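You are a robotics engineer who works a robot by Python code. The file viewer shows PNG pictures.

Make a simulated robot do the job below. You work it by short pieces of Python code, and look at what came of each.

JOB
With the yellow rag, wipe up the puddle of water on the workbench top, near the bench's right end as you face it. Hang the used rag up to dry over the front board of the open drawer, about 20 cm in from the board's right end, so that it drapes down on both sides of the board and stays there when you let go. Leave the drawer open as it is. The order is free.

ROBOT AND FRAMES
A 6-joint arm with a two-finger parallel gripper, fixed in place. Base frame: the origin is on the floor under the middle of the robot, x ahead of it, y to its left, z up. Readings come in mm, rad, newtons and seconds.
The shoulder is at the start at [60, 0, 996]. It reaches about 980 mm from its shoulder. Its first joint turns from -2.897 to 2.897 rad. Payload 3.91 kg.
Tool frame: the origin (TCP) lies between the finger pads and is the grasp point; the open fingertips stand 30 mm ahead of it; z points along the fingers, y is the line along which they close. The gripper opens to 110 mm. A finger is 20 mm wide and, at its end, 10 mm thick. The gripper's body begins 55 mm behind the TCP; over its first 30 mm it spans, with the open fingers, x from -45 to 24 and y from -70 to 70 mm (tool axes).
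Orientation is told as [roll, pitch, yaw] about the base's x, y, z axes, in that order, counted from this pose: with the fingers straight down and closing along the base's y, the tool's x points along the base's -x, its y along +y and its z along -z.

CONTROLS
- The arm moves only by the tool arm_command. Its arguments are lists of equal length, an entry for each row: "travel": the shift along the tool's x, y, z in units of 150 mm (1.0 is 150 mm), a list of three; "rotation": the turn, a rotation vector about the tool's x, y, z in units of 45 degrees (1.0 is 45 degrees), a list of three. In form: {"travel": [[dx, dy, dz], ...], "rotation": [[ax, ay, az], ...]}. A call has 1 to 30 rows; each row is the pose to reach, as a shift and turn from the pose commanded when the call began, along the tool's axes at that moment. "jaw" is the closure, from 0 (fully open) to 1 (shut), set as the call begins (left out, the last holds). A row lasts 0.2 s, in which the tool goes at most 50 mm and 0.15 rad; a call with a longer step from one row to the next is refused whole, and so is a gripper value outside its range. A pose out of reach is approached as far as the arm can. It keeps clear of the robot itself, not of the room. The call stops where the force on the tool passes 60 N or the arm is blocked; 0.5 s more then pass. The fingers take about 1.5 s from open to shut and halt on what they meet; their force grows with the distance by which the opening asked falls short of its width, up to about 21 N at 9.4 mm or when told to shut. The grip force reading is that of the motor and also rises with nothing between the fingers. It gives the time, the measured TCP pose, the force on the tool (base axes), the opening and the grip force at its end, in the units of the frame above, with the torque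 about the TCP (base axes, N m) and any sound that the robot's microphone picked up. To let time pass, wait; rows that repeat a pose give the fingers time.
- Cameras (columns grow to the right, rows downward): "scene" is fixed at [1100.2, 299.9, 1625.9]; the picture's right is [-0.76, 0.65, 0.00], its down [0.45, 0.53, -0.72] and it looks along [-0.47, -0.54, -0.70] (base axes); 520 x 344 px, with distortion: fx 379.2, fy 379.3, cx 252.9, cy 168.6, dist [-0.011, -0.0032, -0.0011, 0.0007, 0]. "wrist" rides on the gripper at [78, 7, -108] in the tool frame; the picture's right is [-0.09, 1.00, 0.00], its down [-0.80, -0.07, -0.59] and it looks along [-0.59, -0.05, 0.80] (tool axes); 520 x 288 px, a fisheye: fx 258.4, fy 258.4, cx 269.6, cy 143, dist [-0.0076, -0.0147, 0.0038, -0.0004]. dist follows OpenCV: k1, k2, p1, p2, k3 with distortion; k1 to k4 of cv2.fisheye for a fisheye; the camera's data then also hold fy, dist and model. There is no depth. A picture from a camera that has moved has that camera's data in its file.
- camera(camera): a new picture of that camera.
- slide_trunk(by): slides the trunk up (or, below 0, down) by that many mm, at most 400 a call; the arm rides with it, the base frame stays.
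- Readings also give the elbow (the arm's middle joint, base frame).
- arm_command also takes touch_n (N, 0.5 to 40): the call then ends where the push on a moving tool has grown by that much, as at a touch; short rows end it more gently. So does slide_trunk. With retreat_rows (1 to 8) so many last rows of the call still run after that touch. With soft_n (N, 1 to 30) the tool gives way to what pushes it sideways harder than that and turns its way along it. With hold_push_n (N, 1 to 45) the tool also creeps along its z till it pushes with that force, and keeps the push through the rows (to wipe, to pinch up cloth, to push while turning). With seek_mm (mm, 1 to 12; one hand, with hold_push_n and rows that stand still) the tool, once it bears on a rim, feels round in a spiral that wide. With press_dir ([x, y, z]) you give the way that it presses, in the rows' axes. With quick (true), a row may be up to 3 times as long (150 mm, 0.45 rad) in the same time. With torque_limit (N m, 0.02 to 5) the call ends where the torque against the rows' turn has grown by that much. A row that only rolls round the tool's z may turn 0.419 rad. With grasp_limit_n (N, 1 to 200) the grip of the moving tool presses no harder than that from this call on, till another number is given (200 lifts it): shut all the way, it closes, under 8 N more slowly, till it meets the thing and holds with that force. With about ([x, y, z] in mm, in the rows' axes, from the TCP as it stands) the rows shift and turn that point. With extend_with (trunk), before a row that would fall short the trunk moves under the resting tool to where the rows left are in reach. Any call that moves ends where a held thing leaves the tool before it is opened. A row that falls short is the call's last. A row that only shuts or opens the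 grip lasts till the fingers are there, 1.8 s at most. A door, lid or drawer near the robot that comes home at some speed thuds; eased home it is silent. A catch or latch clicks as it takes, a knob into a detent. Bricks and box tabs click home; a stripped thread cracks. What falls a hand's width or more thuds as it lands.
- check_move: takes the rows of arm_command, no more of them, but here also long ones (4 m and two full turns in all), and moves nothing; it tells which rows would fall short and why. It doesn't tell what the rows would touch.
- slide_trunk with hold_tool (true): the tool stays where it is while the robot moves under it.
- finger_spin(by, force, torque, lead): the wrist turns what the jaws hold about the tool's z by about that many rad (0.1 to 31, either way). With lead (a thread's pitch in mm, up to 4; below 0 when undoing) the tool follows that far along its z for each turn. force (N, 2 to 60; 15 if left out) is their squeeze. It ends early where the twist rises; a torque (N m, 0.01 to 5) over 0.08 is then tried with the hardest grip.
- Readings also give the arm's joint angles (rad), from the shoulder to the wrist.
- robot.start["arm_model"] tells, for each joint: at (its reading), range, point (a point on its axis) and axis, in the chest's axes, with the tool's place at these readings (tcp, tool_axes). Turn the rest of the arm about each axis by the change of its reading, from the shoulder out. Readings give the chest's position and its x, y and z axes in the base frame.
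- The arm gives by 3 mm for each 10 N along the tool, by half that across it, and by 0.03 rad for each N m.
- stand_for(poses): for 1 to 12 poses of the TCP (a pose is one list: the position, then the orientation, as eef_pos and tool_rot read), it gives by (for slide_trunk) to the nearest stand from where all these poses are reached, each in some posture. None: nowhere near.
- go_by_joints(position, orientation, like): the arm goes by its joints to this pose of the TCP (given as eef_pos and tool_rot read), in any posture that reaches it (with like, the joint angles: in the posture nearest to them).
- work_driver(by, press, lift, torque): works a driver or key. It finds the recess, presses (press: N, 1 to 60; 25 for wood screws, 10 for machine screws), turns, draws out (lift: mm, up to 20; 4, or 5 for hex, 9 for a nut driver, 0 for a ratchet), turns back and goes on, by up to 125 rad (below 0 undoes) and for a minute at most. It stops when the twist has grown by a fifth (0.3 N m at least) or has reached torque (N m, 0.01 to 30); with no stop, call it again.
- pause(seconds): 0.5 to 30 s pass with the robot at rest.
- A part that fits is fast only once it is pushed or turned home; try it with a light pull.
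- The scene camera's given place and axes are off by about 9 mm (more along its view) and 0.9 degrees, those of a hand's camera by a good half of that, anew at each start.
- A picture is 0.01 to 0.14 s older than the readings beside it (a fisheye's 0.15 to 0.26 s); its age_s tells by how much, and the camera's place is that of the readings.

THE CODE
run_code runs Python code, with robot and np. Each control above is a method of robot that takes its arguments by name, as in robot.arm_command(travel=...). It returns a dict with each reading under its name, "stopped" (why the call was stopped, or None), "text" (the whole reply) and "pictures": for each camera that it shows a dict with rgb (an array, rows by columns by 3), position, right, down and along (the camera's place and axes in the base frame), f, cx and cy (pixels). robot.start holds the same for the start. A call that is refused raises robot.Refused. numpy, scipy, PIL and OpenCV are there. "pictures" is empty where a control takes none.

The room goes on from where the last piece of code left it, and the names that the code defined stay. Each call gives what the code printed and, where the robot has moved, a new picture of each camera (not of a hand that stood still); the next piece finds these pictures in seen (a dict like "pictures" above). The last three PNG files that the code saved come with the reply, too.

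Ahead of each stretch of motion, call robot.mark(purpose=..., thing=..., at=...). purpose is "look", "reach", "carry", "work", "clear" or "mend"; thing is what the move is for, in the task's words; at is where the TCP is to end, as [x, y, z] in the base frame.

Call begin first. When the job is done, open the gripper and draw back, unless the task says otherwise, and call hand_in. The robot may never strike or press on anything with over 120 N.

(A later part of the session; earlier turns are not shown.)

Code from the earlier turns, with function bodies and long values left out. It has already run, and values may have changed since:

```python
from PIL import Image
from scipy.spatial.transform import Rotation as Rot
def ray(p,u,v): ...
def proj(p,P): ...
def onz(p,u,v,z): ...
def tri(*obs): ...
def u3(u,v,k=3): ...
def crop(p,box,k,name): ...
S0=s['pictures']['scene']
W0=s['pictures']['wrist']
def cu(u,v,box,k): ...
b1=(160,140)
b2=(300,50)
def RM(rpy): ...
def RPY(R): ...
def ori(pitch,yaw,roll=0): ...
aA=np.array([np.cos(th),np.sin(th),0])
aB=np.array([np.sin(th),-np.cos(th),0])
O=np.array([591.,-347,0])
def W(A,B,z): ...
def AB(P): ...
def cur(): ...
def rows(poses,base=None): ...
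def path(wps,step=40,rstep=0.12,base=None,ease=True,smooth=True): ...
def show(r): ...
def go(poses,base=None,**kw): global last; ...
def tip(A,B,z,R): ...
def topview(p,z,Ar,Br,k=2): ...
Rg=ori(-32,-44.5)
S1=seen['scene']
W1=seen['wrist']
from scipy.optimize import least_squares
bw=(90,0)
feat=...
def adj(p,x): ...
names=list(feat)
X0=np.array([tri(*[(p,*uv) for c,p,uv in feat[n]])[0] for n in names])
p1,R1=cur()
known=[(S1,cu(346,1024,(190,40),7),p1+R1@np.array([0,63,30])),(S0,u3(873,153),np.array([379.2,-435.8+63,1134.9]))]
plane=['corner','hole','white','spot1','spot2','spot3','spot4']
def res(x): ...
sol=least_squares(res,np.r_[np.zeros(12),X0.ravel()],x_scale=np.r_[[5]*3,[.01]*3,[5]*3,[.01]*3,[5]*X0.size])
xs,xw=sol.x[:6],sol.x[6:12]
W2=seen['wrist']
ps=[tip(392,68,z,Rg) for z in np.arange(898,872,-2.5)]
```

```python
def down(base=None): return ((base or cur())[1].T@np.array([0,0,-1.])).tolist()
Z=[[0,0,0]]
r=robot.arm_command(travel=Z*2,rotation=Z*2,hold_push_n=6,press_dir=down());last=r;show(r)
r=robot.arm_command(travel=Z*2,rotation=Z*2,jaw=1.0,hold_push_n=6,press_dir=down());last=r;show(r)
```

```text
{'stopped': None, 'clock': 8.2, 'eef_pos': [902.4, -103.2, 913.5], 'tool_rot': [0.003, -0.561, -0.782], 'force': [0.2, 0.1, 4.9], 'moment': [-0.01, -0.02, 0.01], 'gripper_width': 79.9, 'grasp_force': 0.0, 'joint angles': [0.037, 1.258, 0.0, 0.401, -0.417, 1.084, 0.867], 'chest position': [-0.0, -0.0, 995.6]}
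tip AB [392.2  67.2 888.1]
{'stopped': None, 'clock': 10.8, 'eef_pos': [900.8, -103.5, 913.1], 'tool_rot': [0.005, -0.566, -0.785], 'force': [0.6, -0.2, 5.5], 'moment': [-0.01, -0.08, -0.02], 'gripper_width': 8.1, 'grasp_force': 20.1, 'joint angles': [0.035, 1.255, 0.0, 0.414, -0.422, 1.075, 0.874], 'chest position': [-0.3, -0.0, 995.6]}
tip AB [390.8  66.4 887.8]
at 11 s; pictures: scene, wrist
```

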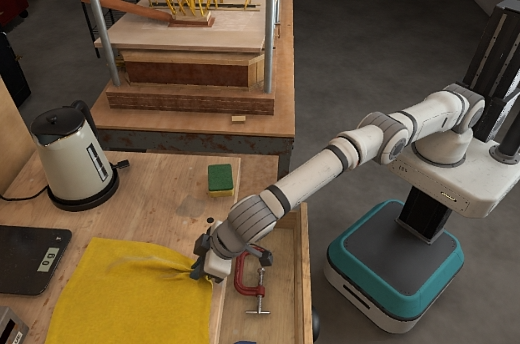

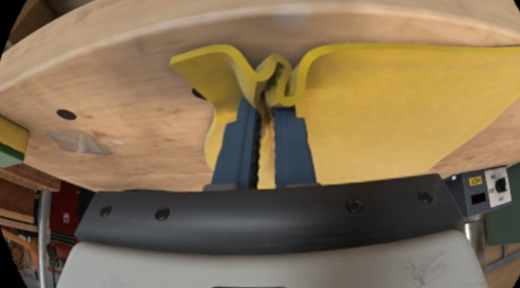

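```python
S3=seen['scene'];W3=seen['wrist']
crop(W3,(130,10,400,200),5,'w3.png')
crop(S3,(30,180,290,344),5,'s3.png')
Image.fromarray(topview(adj(W3,xw),880,(250,520),(-20,200),4)).save('top3.png')
```

```text
at 11 s; pictures: w3.png, s3.png, top3.png
```

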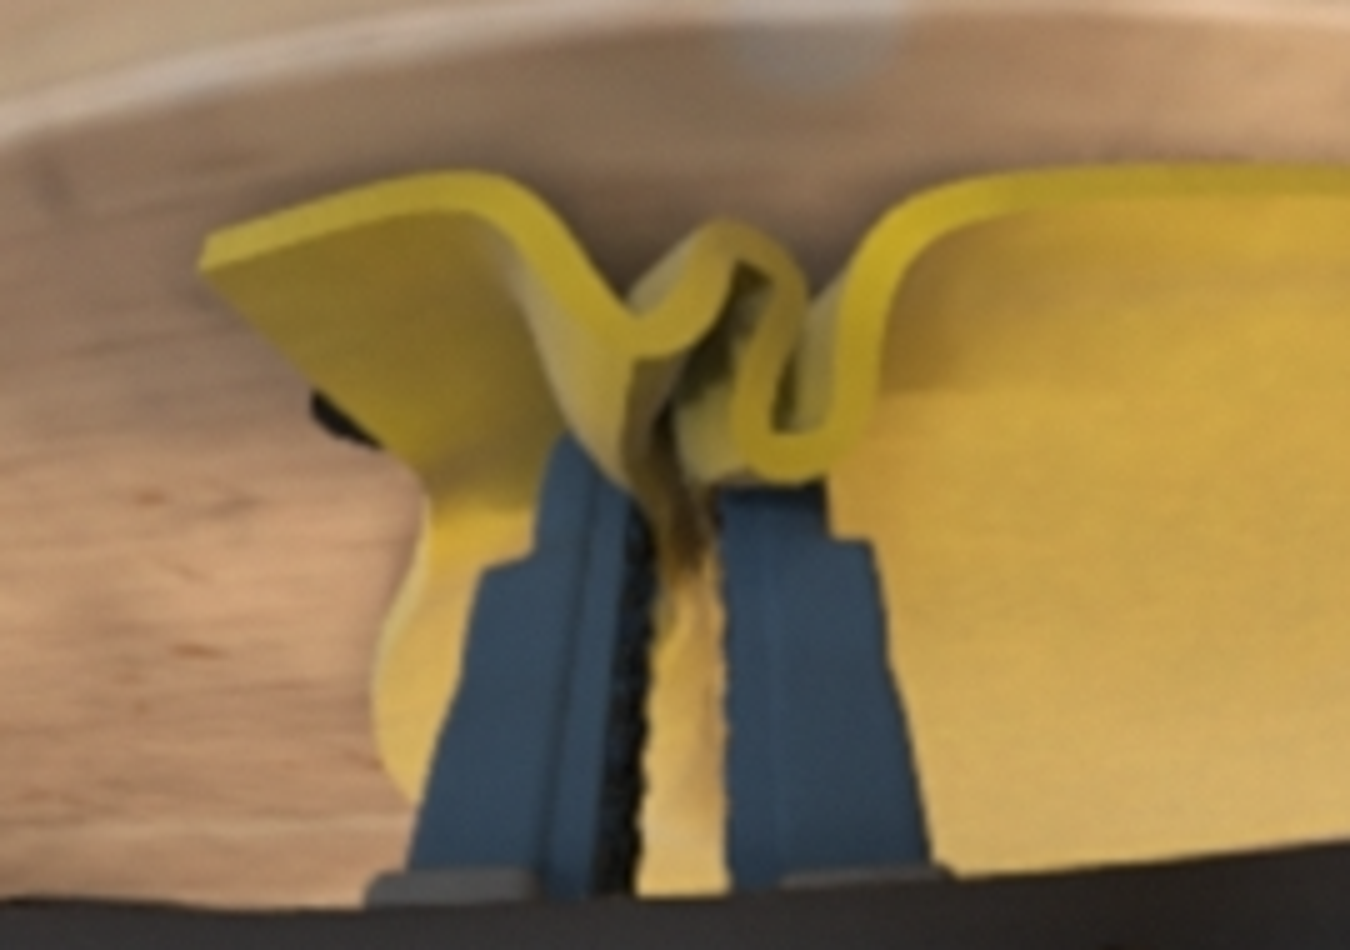

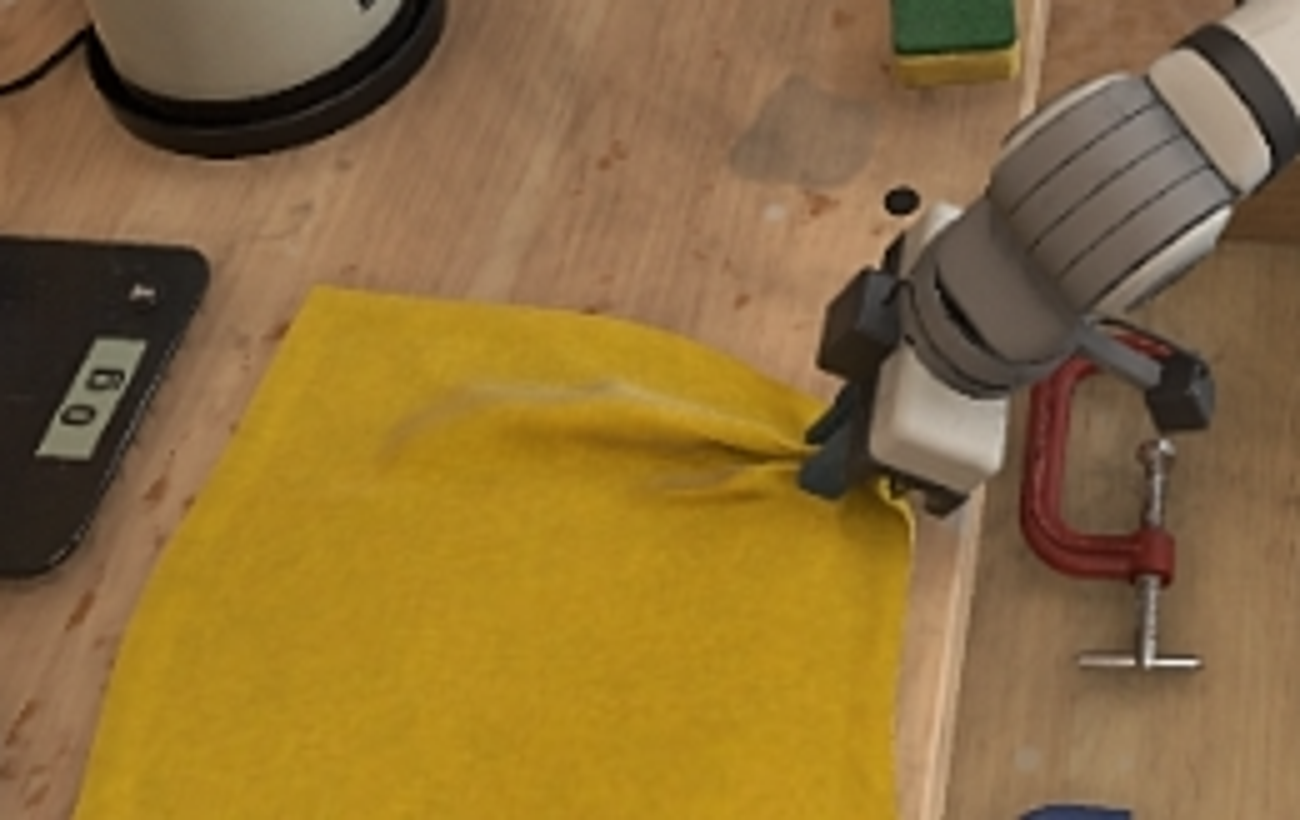

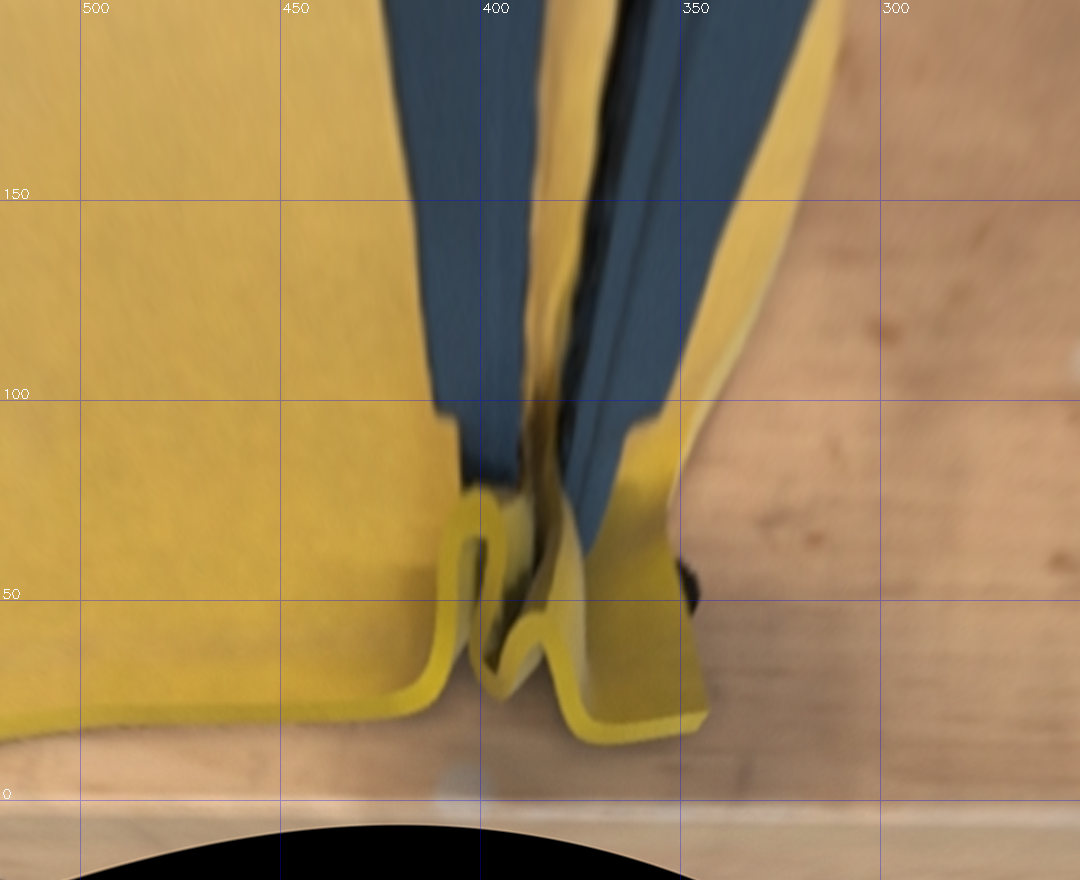

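```python
robot.mark(purpose="carry",thing="yellow rag",at=tip(268,92,890,Rg)[0].round().tolist())
ps=path([tip(375,70,897,Rg),tip(300,86,898,Rg),tip(268,92,890,Rg)],step=20)
r=go(ps)
S4=r['pictures'].get('scene');print(list(r['pictures']))
```

```text
{'stopped': None, 'clock': 12.9, 'eef_pos': [833.8, -211.2, 914.1], 'tool_rot': [-0.003, -0.552, -0.773], 'force': [1.3, 1.1, 3.3], 'moment': [0.0, -0.07, -0.03], 'gripper_width': 8.0, 'grasp_force': 20.9, 'joint angles': [0.192, 0.976, 0.0, 0.97, -0.429, 0.77, 0.829], 'chest position': [0.1, 0.1, 995.6]}
tip AB [267.   93.7 888.6]
[]
at 13 s; pictures: scene, wrist
```

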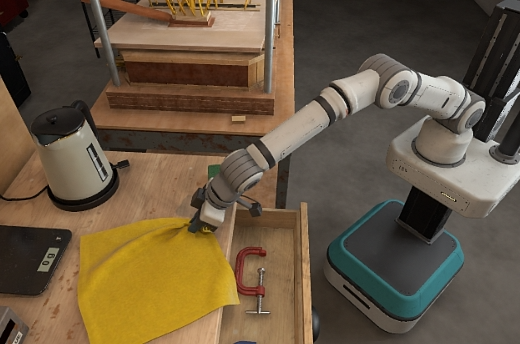

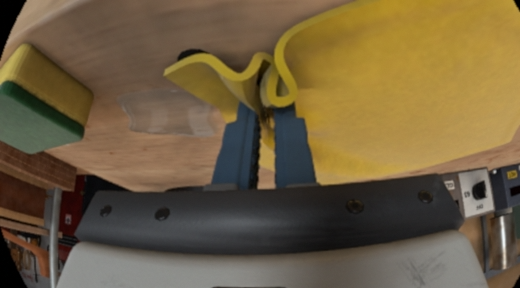

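```python
S4=seen['scene'];W4=seen['wrist']
Image.fromarray(topview(adj(W4,xw),878,(80,400),(-20,220),4)).save('top4.png')
Image.fromarray(topview(adj(S4,xs),879,(0,620),(-80,450),2)).save('tops4.png')
Image.fromarray(topview(adj(W1,xw),877.5,(30,300),(-20,200),4)).save('top1.png')
```

```text
at 13 s; pictures: top4.png, tops4.png, top1.png
```

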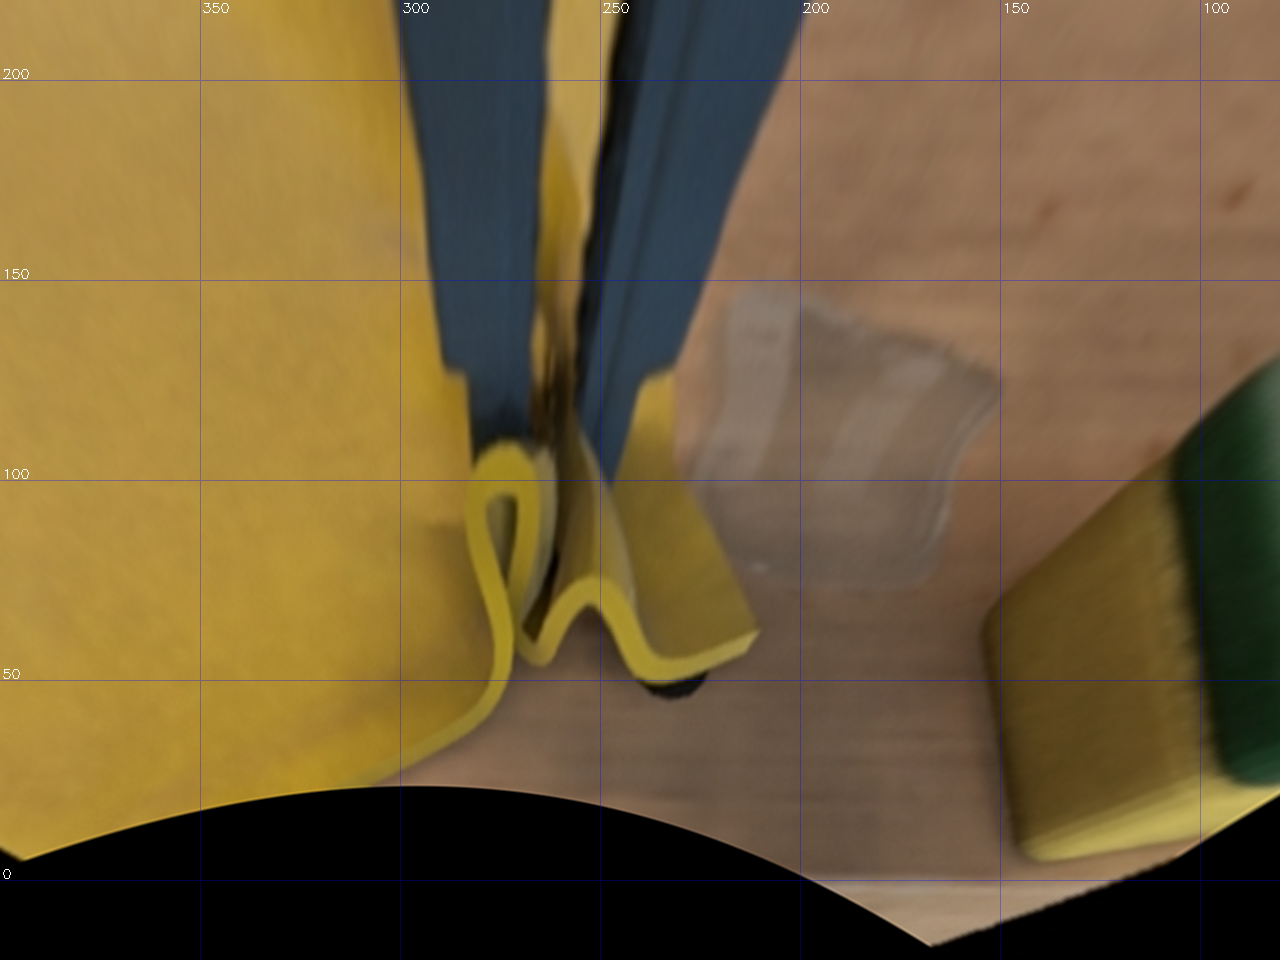

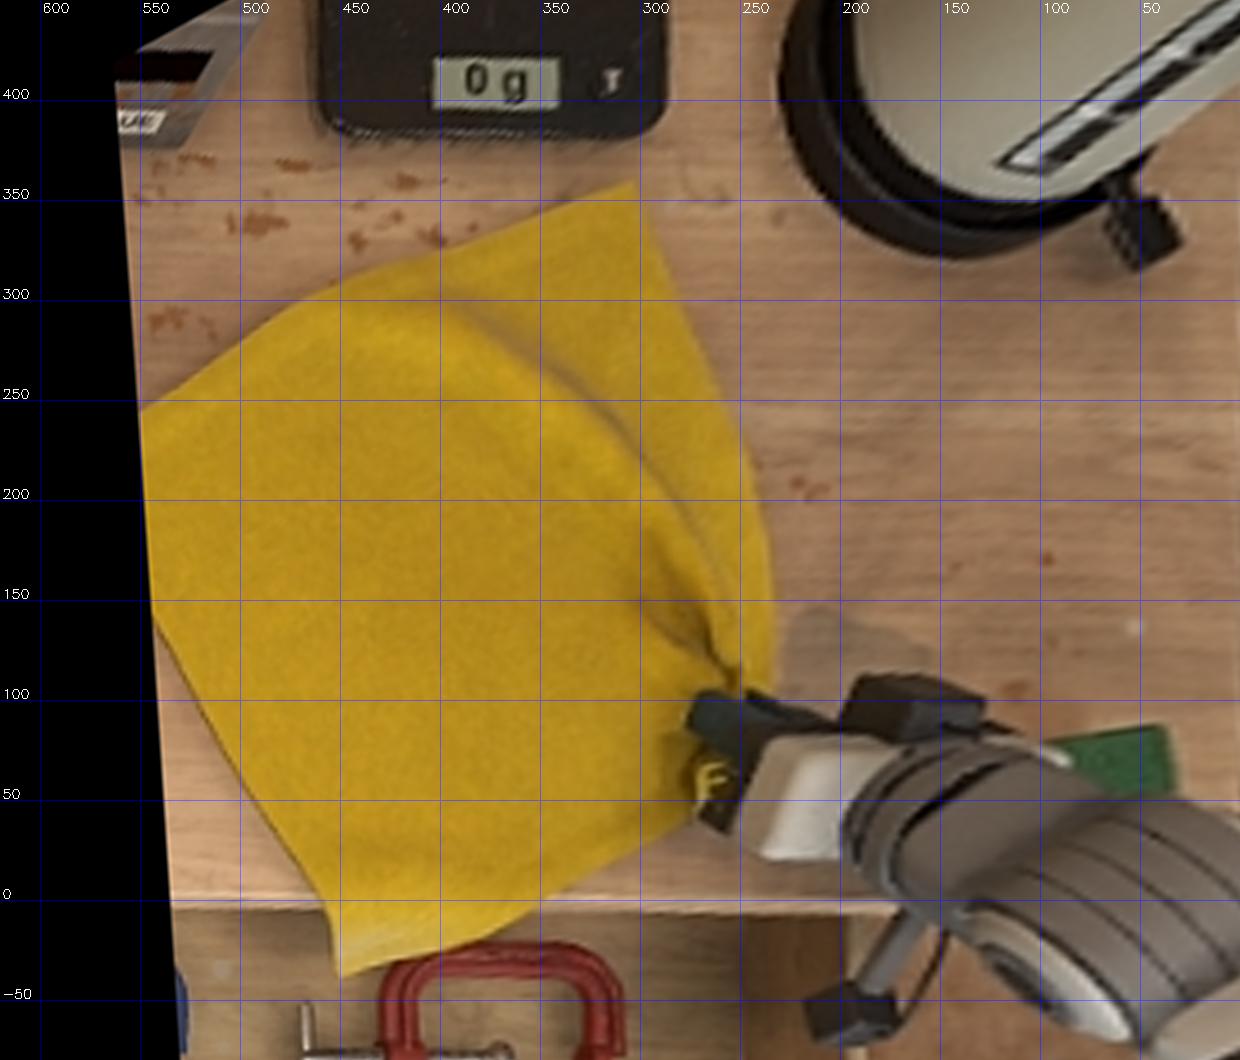

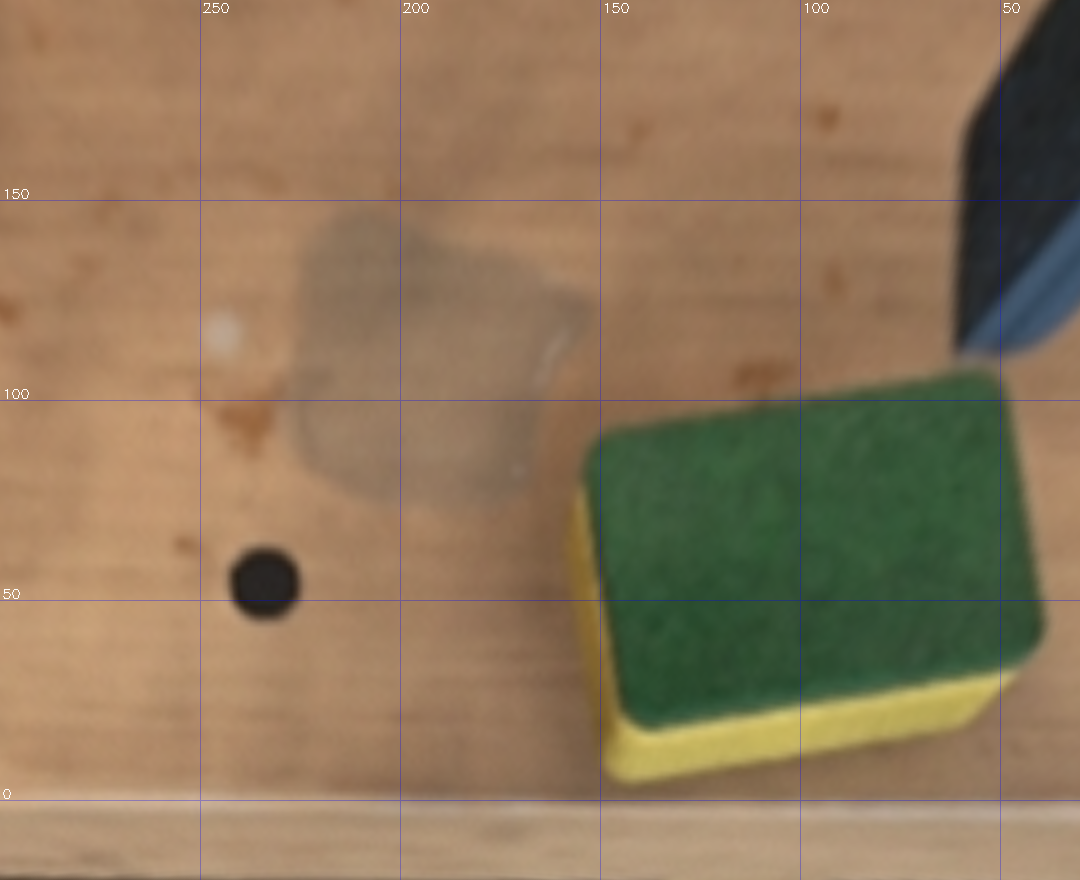

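```python
def wipe(pts,n=6,step=9):
    b=cur(); z=(b[0]+30*b[1][:,2])[2]
    w=[tip(q[0],q[1],z,ori(-32,q[2] if len(q)>2 else -44.5)) for q in pts]
    robot.mark(purpose="work",thing="puddle of water",at=w[-1][0].round().tolist())
    ps=path(w,step=step,rstep=0.08); print(len(ps),robot.check_move(**rows(ps))['text'])
    return go(ps,hold_push_n=n,press_dir=down())
r=wipe([(235,88),(210,88),(203,105),(192,124)],step=8)
```

```text
15 every row is in reach
{'stopped': None, 'clock': 16.2, 'eef_pos': [802.8, -283.0, 913.3], 'tool_rot': [0.001, -0.556, -0.773], 'force': [-0.6, 3.0, 6.9], 'moment': [0.07, 0.0, -0.03], 'gripper_width': 8.0, 'grasp_force': 20.2, 'joint angles': [0.304, 0.934, 0.0, 1.056, -0.387, 0.682, 0.712], 'chest position': [-0.2, 0.3, 995.6]}
tip AB [194.2 122.  887.8]
at 16 s; pictures: scene, wrist
```

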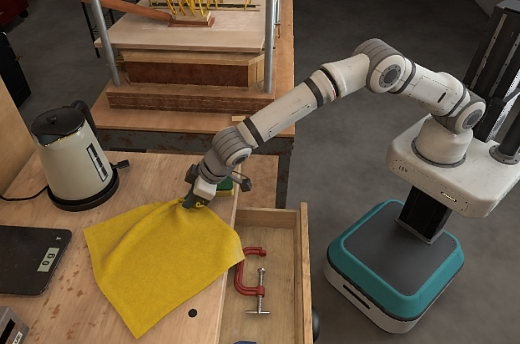

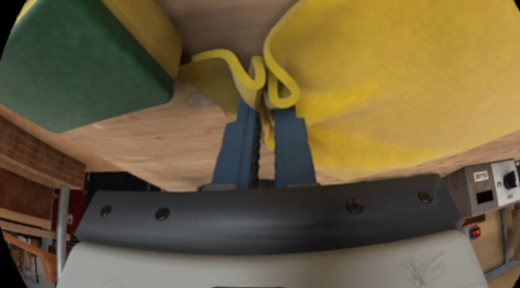

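```python
S5=seen['scene'];W5=seen['wrist']
Image.fromarray(topview(adj(W5,xw),878,(30,350),(-20,220),4)).save('top5.png')
crop(W5,(100,0,400,200),5,'w5.png')
crop(S5,(130,140,290,270),8,'s5.png')
```

```text
at 16 s; pictures: top5.png, w5.png, s5.png
```

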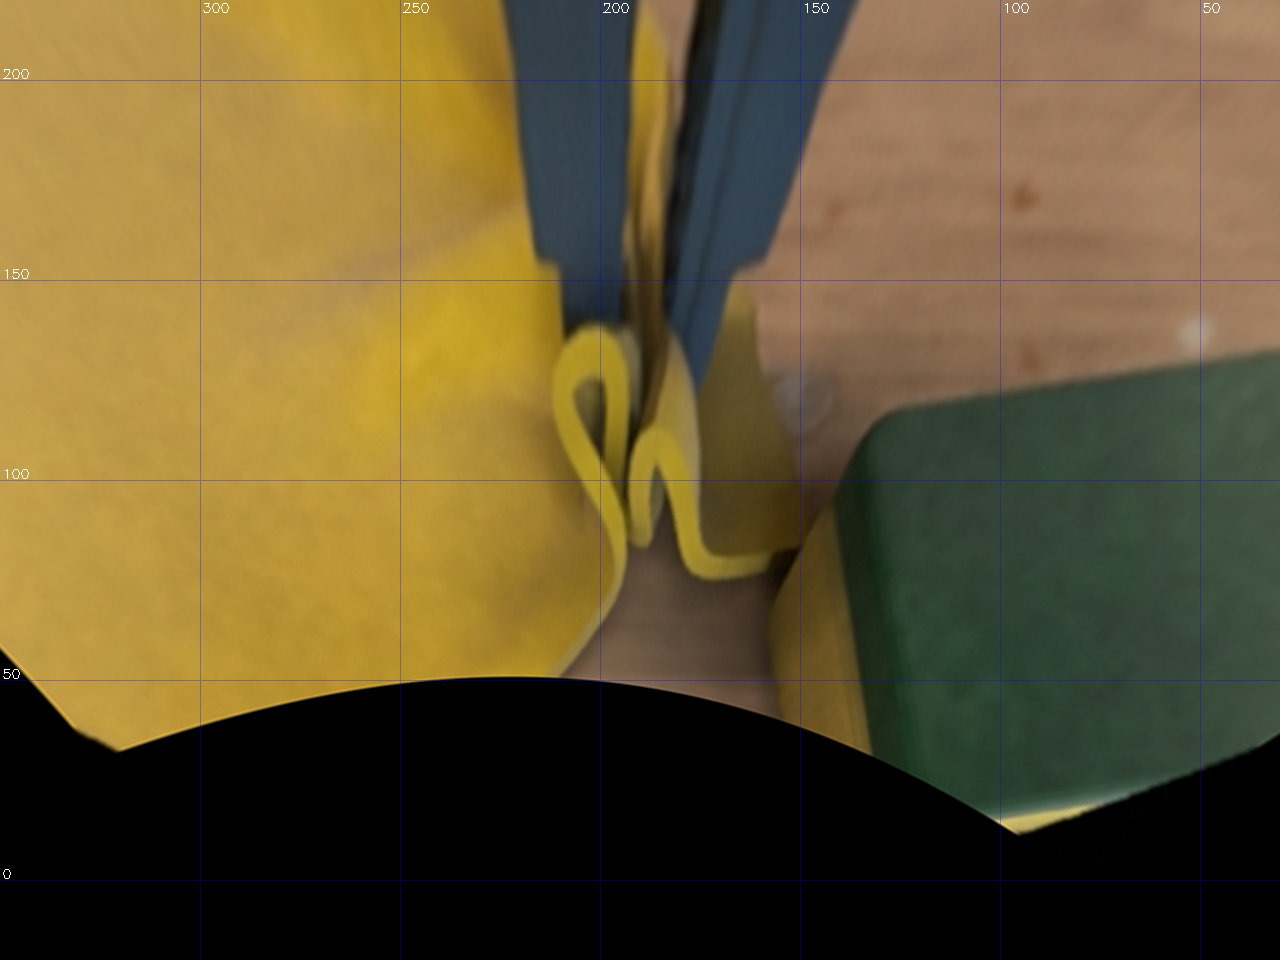

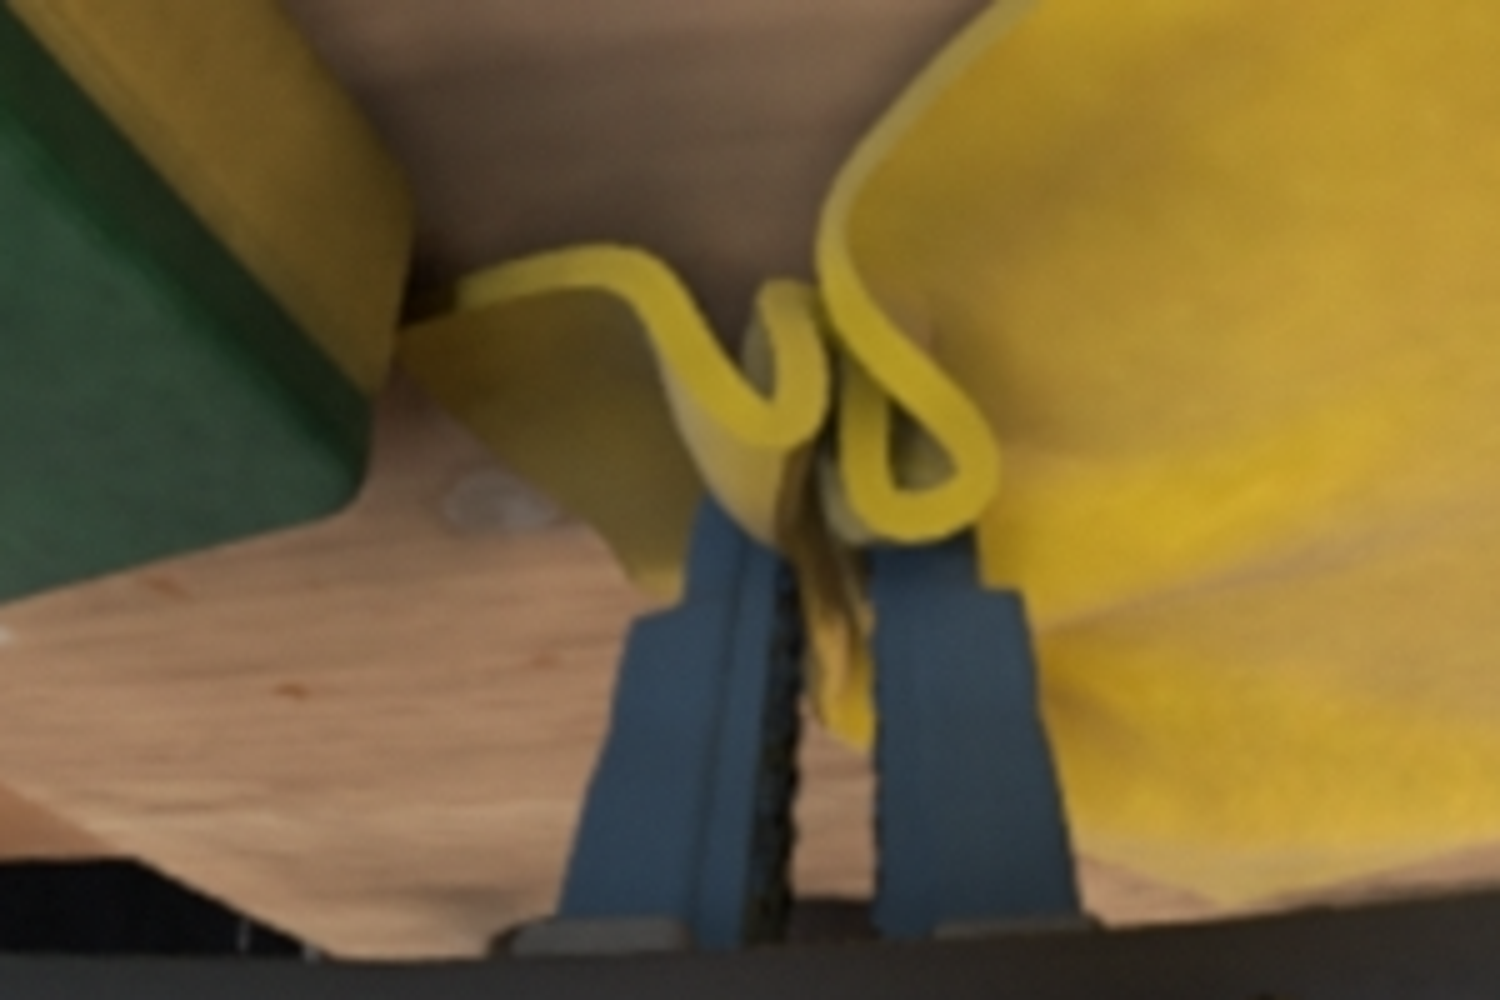

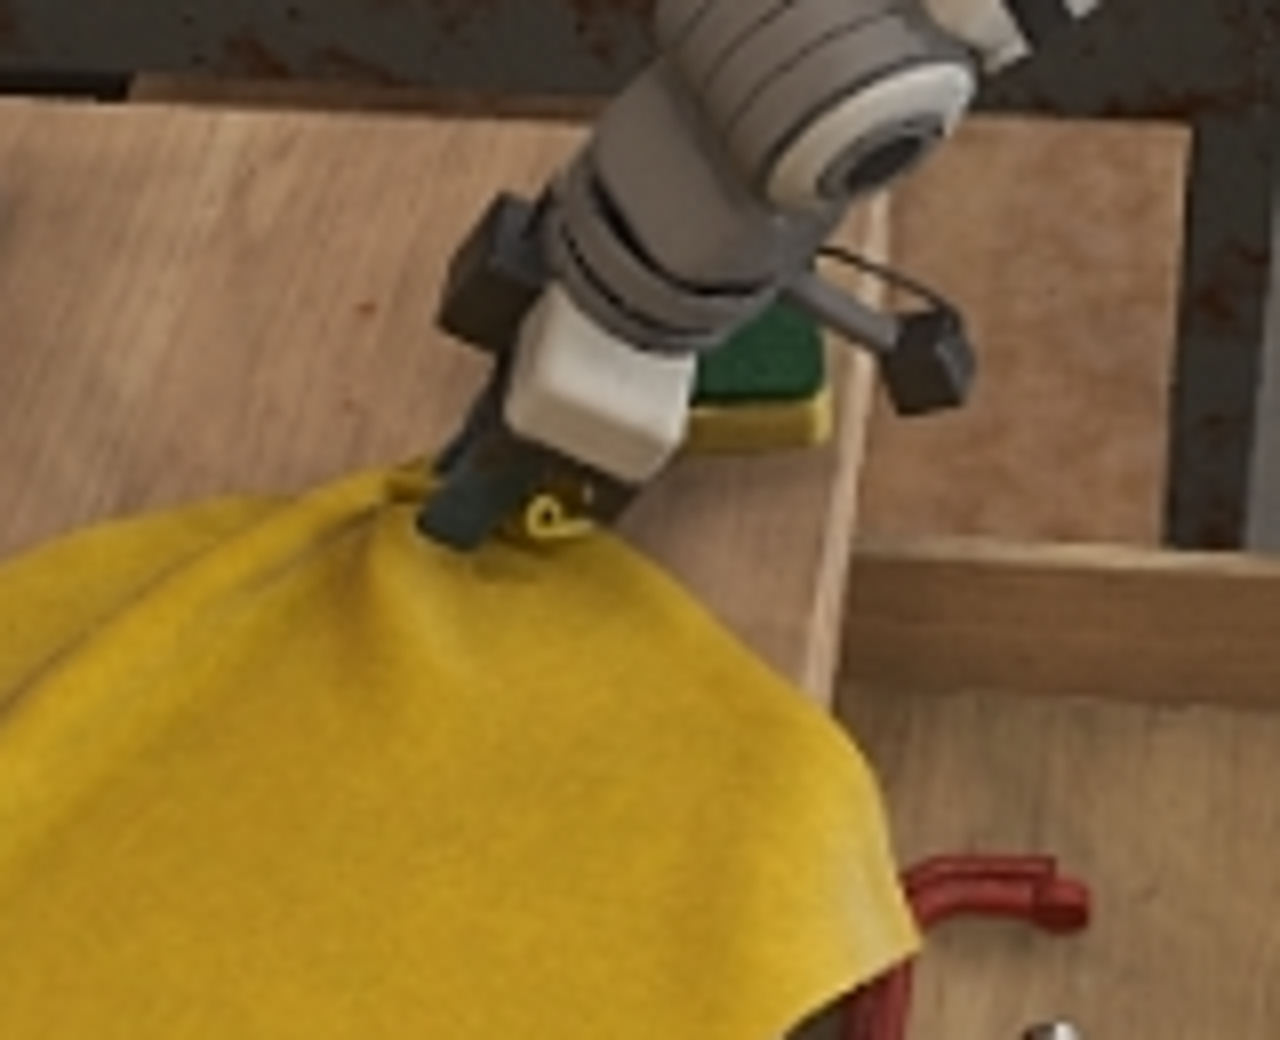

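```python
r=wipe([(172,131),(146,137),(136,152),(163,157),(205,151),(232,130)],step=8)
```

```text
24 every row is in reach
{'stopped': None, 'clock': 21.5, 'eef_pos': [835.1, -264.0, 915.2], 'tool_rot': [-0.007, -0.563, -0.779], 'force': [0.3, -2.4, 4.5], 'moment': [-0.1, -0.04, -0.03], 'gripper_width': 8.0, 'grasp_force': 20.2, 'joint angles': [0.262, 1.021, 0.0, 0.885, -0.398, 0.775, 0.74], 'chest position': [-0.1, -0.0, 995.5]}
tip AB [230.  131.9 889.8]
at 21 s; pictures: scene, wrist
```

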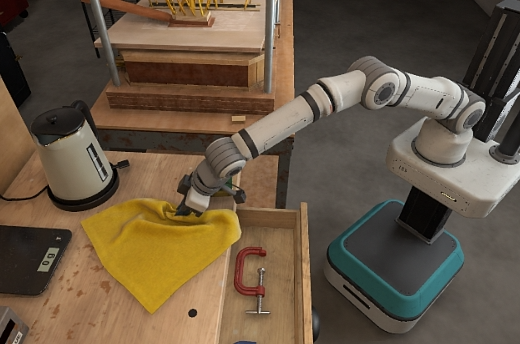

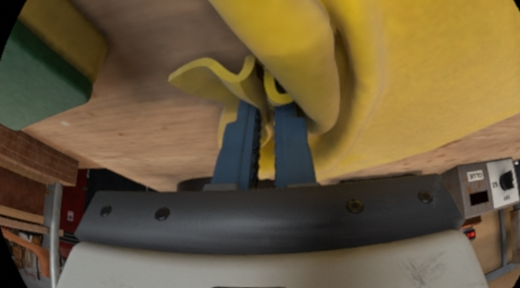

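```python
S6=seen['scene'];W6=seen['wrist']
Image.fromarray(topview(adj(W6,xw),878,(30,350),(-20,220),4)).save('top6.png')
crop(W6,(30,0,330,200),5,'w6.png')
crop(S6,(60,140,330,330),5,'s6.png')
# drawer geometry
Sa=adj(S0,xs)
for uv in [(911,607),(915,750),(919,900),(923,1030)]: print('board',AB(onz(Sa,*u3(*uv),825)))
print('far end',AB(onz(adj(W0,xw),*cu(1267,1068,b2,7),825)))
def onA(p,u,v,A):
    o,d=ray(p,u,v); return o+d*((A-(o-O)@aA)/(d@aA))
def onB(p,u,v,B):
    o,d=ray(p,u,v); return o+d*((B-(o-O)@aB)/(d@aB))
print('board bottom',AB(onA(adj(W0,xw),*cu(698,157,b2,7),113)),AB(onB(adj(W0,xw),*cu(698,157,b2,7),-197)))
for A in (135,145): print('side wall top/bottom',AB(onA(Sa,*cu(900,565,b1,8),A)),AB(onA(Sa,*cu(900,697,b1,8),A)))
for uv in [(790,742),(710,800),(740,885),(775,938),(735,1025)]: print('clamp',AB(onz(Sa,*u3(*uv),735)))
print('knob',AB(onz(Sa,*u3(955,965),765)))
```

```text
board [ 114.  -188.6  825. ]
board [ 272.  -186.4  825. ]
board [ 405.5 -184.5  825. ]
board [ 501.5 -183.4  825. ]
far end [ 745.3 -183.6  825. ]
board bottom [ 113.  -198.   707.6] [ 105.7 -197.   718.5]
side wall top/bottom [ 135.  -102.2  808.1] [ 135.  -105.1  732.8]
side wall top/bottom [ 145. -102.  820.] [ 145.  -104.8  745.9]
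clamp [209.1 -81.4 735. ]
clamp [275.1 -12.5 735. ]
clamp [354.9 -45.2 735. ]
clamp [399.4 -76.9 735. ]
clamp [470.9 -49.6 735. ]
knob [ 426.7 -217.4  765. ]
at 21 s; pictures: top6.png, w6.png, s6.png
```

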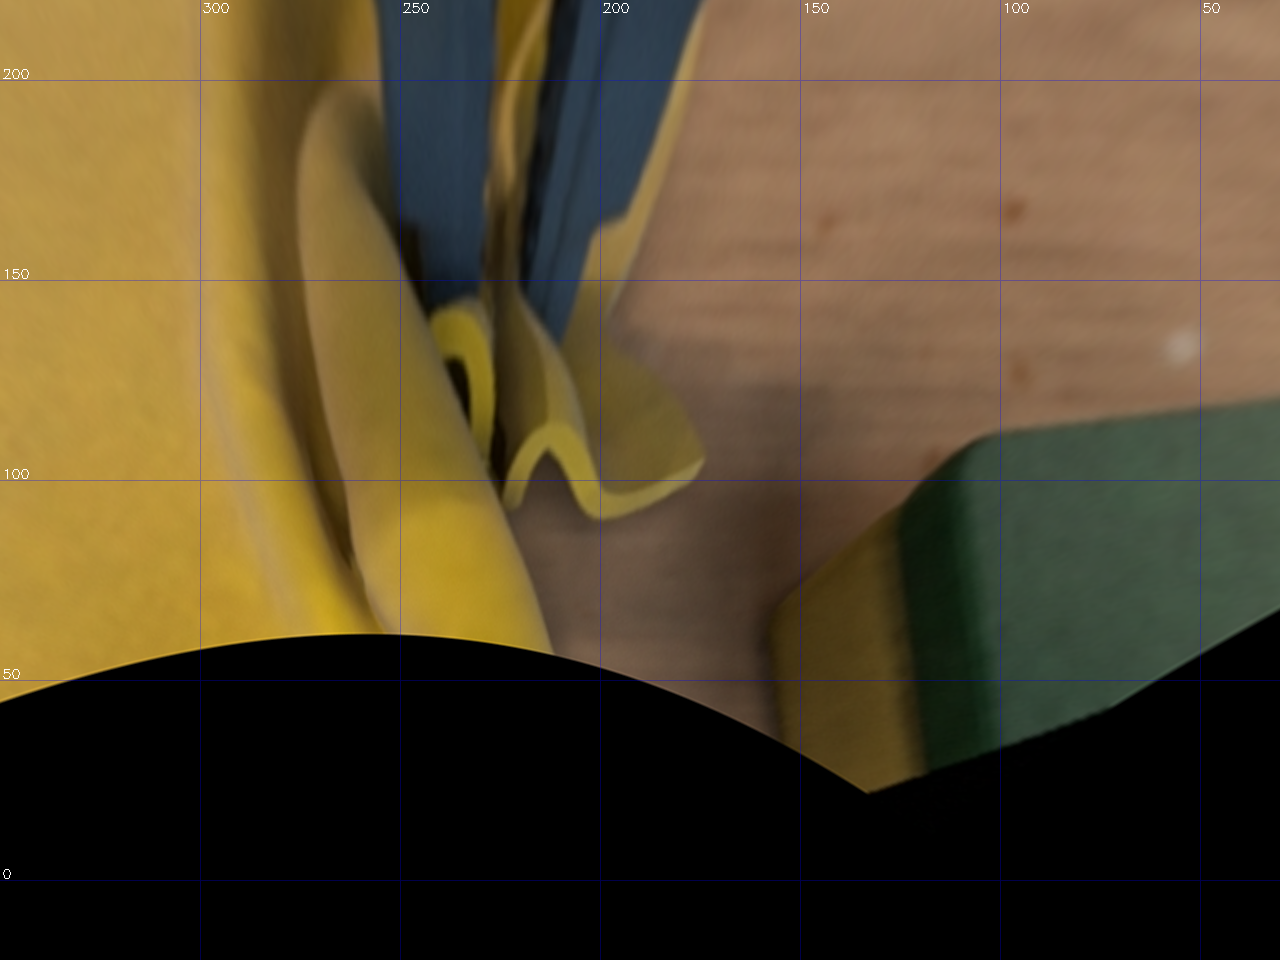

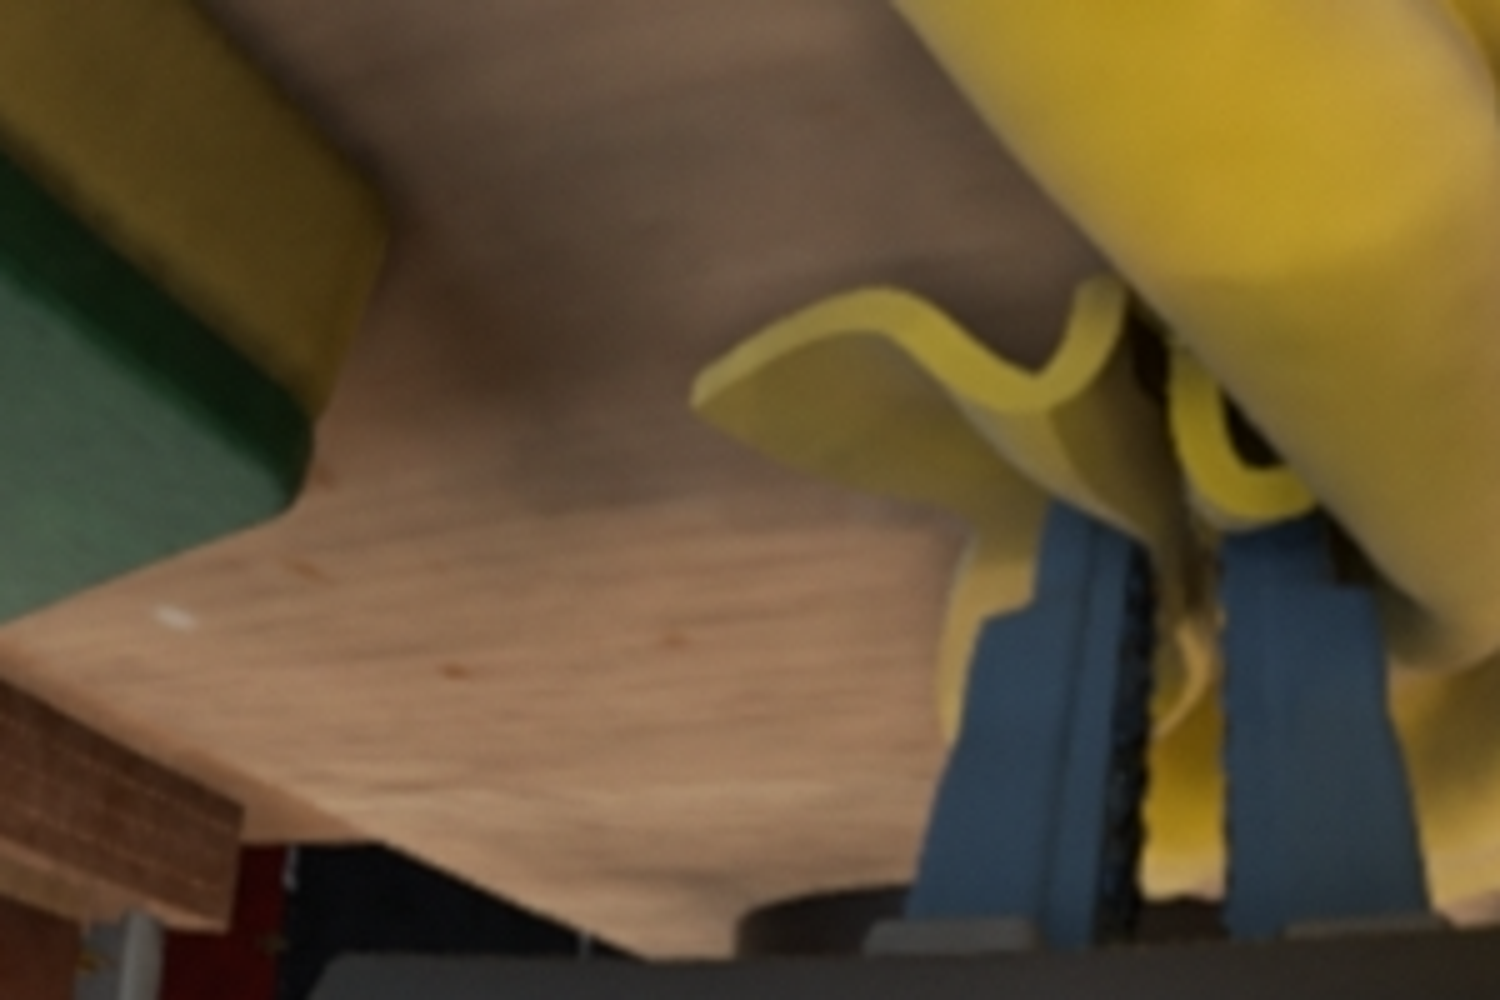

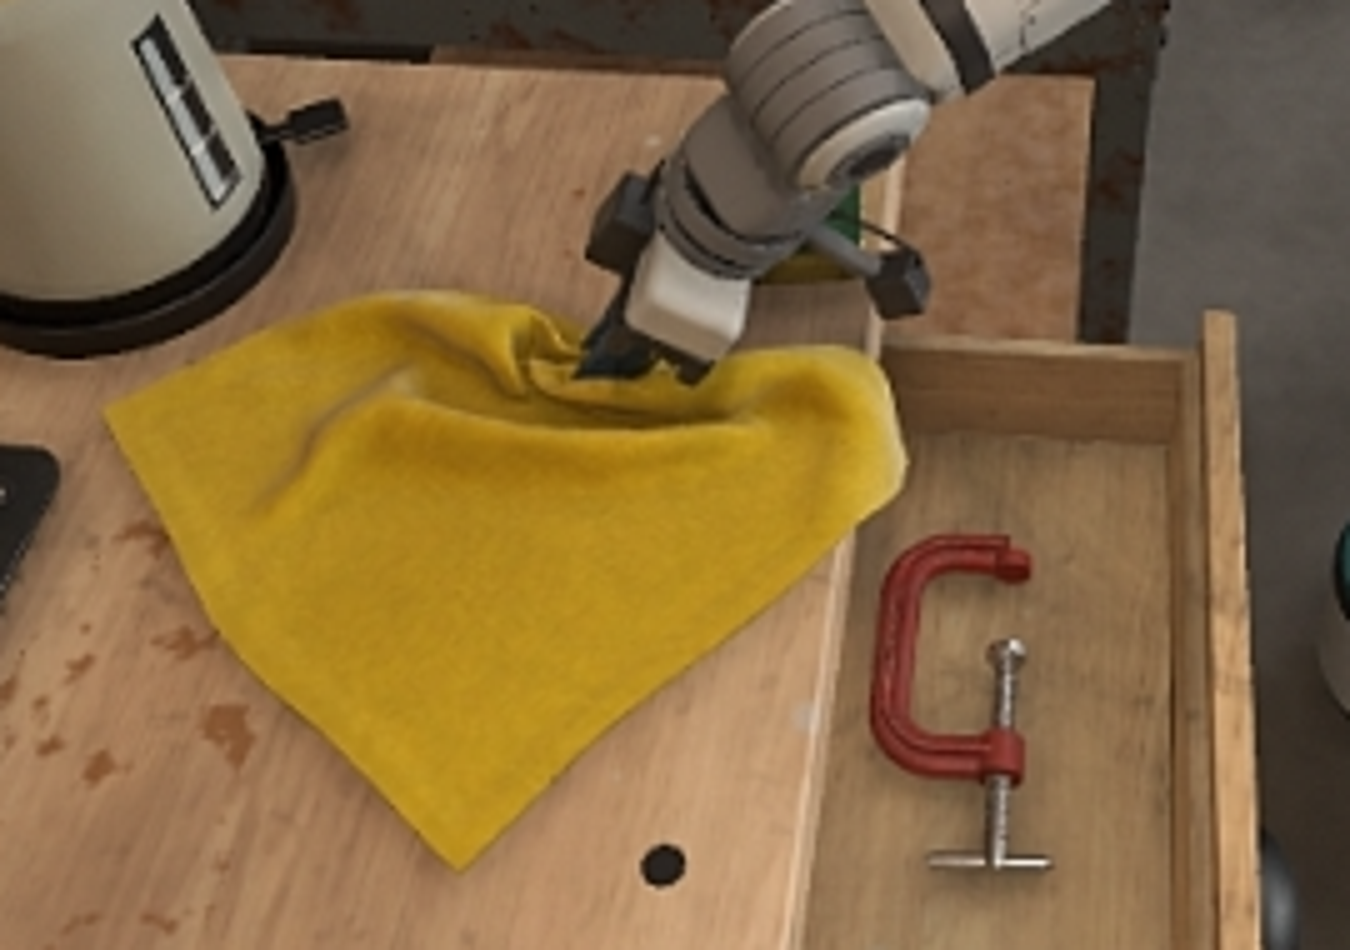

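```python
r=wipe([(228,104),(218,86),(201,86),(195,106),(174,123),(143,129),(138,140),(175,140),(215,128),(262,104)],step=10)
```

```text
Traceback (most recent call last):
  File "code18", line 2, in <module>
    r=wipe([(228,104),(218,86),(201,86),(195,106),(174,123),(143,129),(138,140),(175,140),(215,128),(262,104)],step=10)
  File "code14", line 6, in wipe
    ps=path(w,step=step,rstep=0.08); print(len(ps),robot.check_move(**rows(ps))['text'])
                                                   ~~~~~~~~~~~~~~~~^^^^^^^^^^^^
Refused: travel must be a list of 1 to 30 entries
at 21 s; pictures: none, as the robot has not moved
```

```python
r=wipe([(228,104),(218,86),(201,86),(195,106),(174,123),(143,129),(138,140),(175,140),(215,128),(262,104)],step=10.6)
```

```text
30 every row is in reach
{'stopped': None, 'clock': 28.0, 'eef_pos': [836.4, -223.6, 912.8], 'tool_rot': [0.005, -0.565, -0.779], 'force': [0.3, -2.8, 6.3], 'moment': [-0.1, -0.05, -0.06], 'gripper_width': 8.0, 'grasp_force': 21.3, 'joint angles': [0.206, 0.99, 0.0, 0.949, -0.431, 0.759, 0.819], 'chest position': [-0.2, -0.0, 995.6]}
tip AB [260.1 104.6 887.5]
at 28 s; pictures: scene, wrist
```

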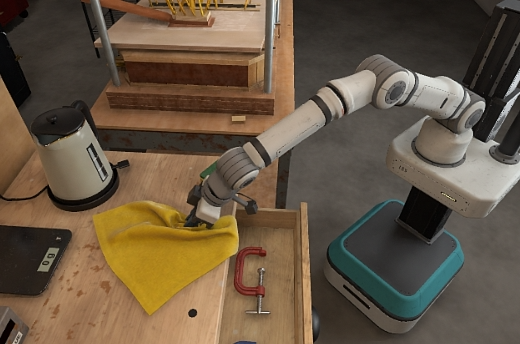

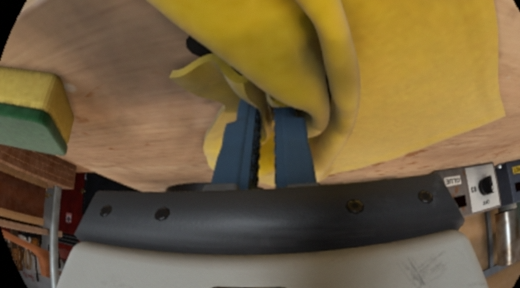

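```python
S7=seen['scene'];W7=seen['wrist']
Image.fromarray(np.hstack([topview(adj(w,xw),878,(100,270),(20,200),3) for w in (W4,W6,W7)])).save('top7.png')
crop(W7,(30,0,330,200),5,'w7.png')
crop(S7,(60,140,330,330),5,'s7.png')
```

```text
at 28 s; pictures: top7.png, w7.png, s7.png
```

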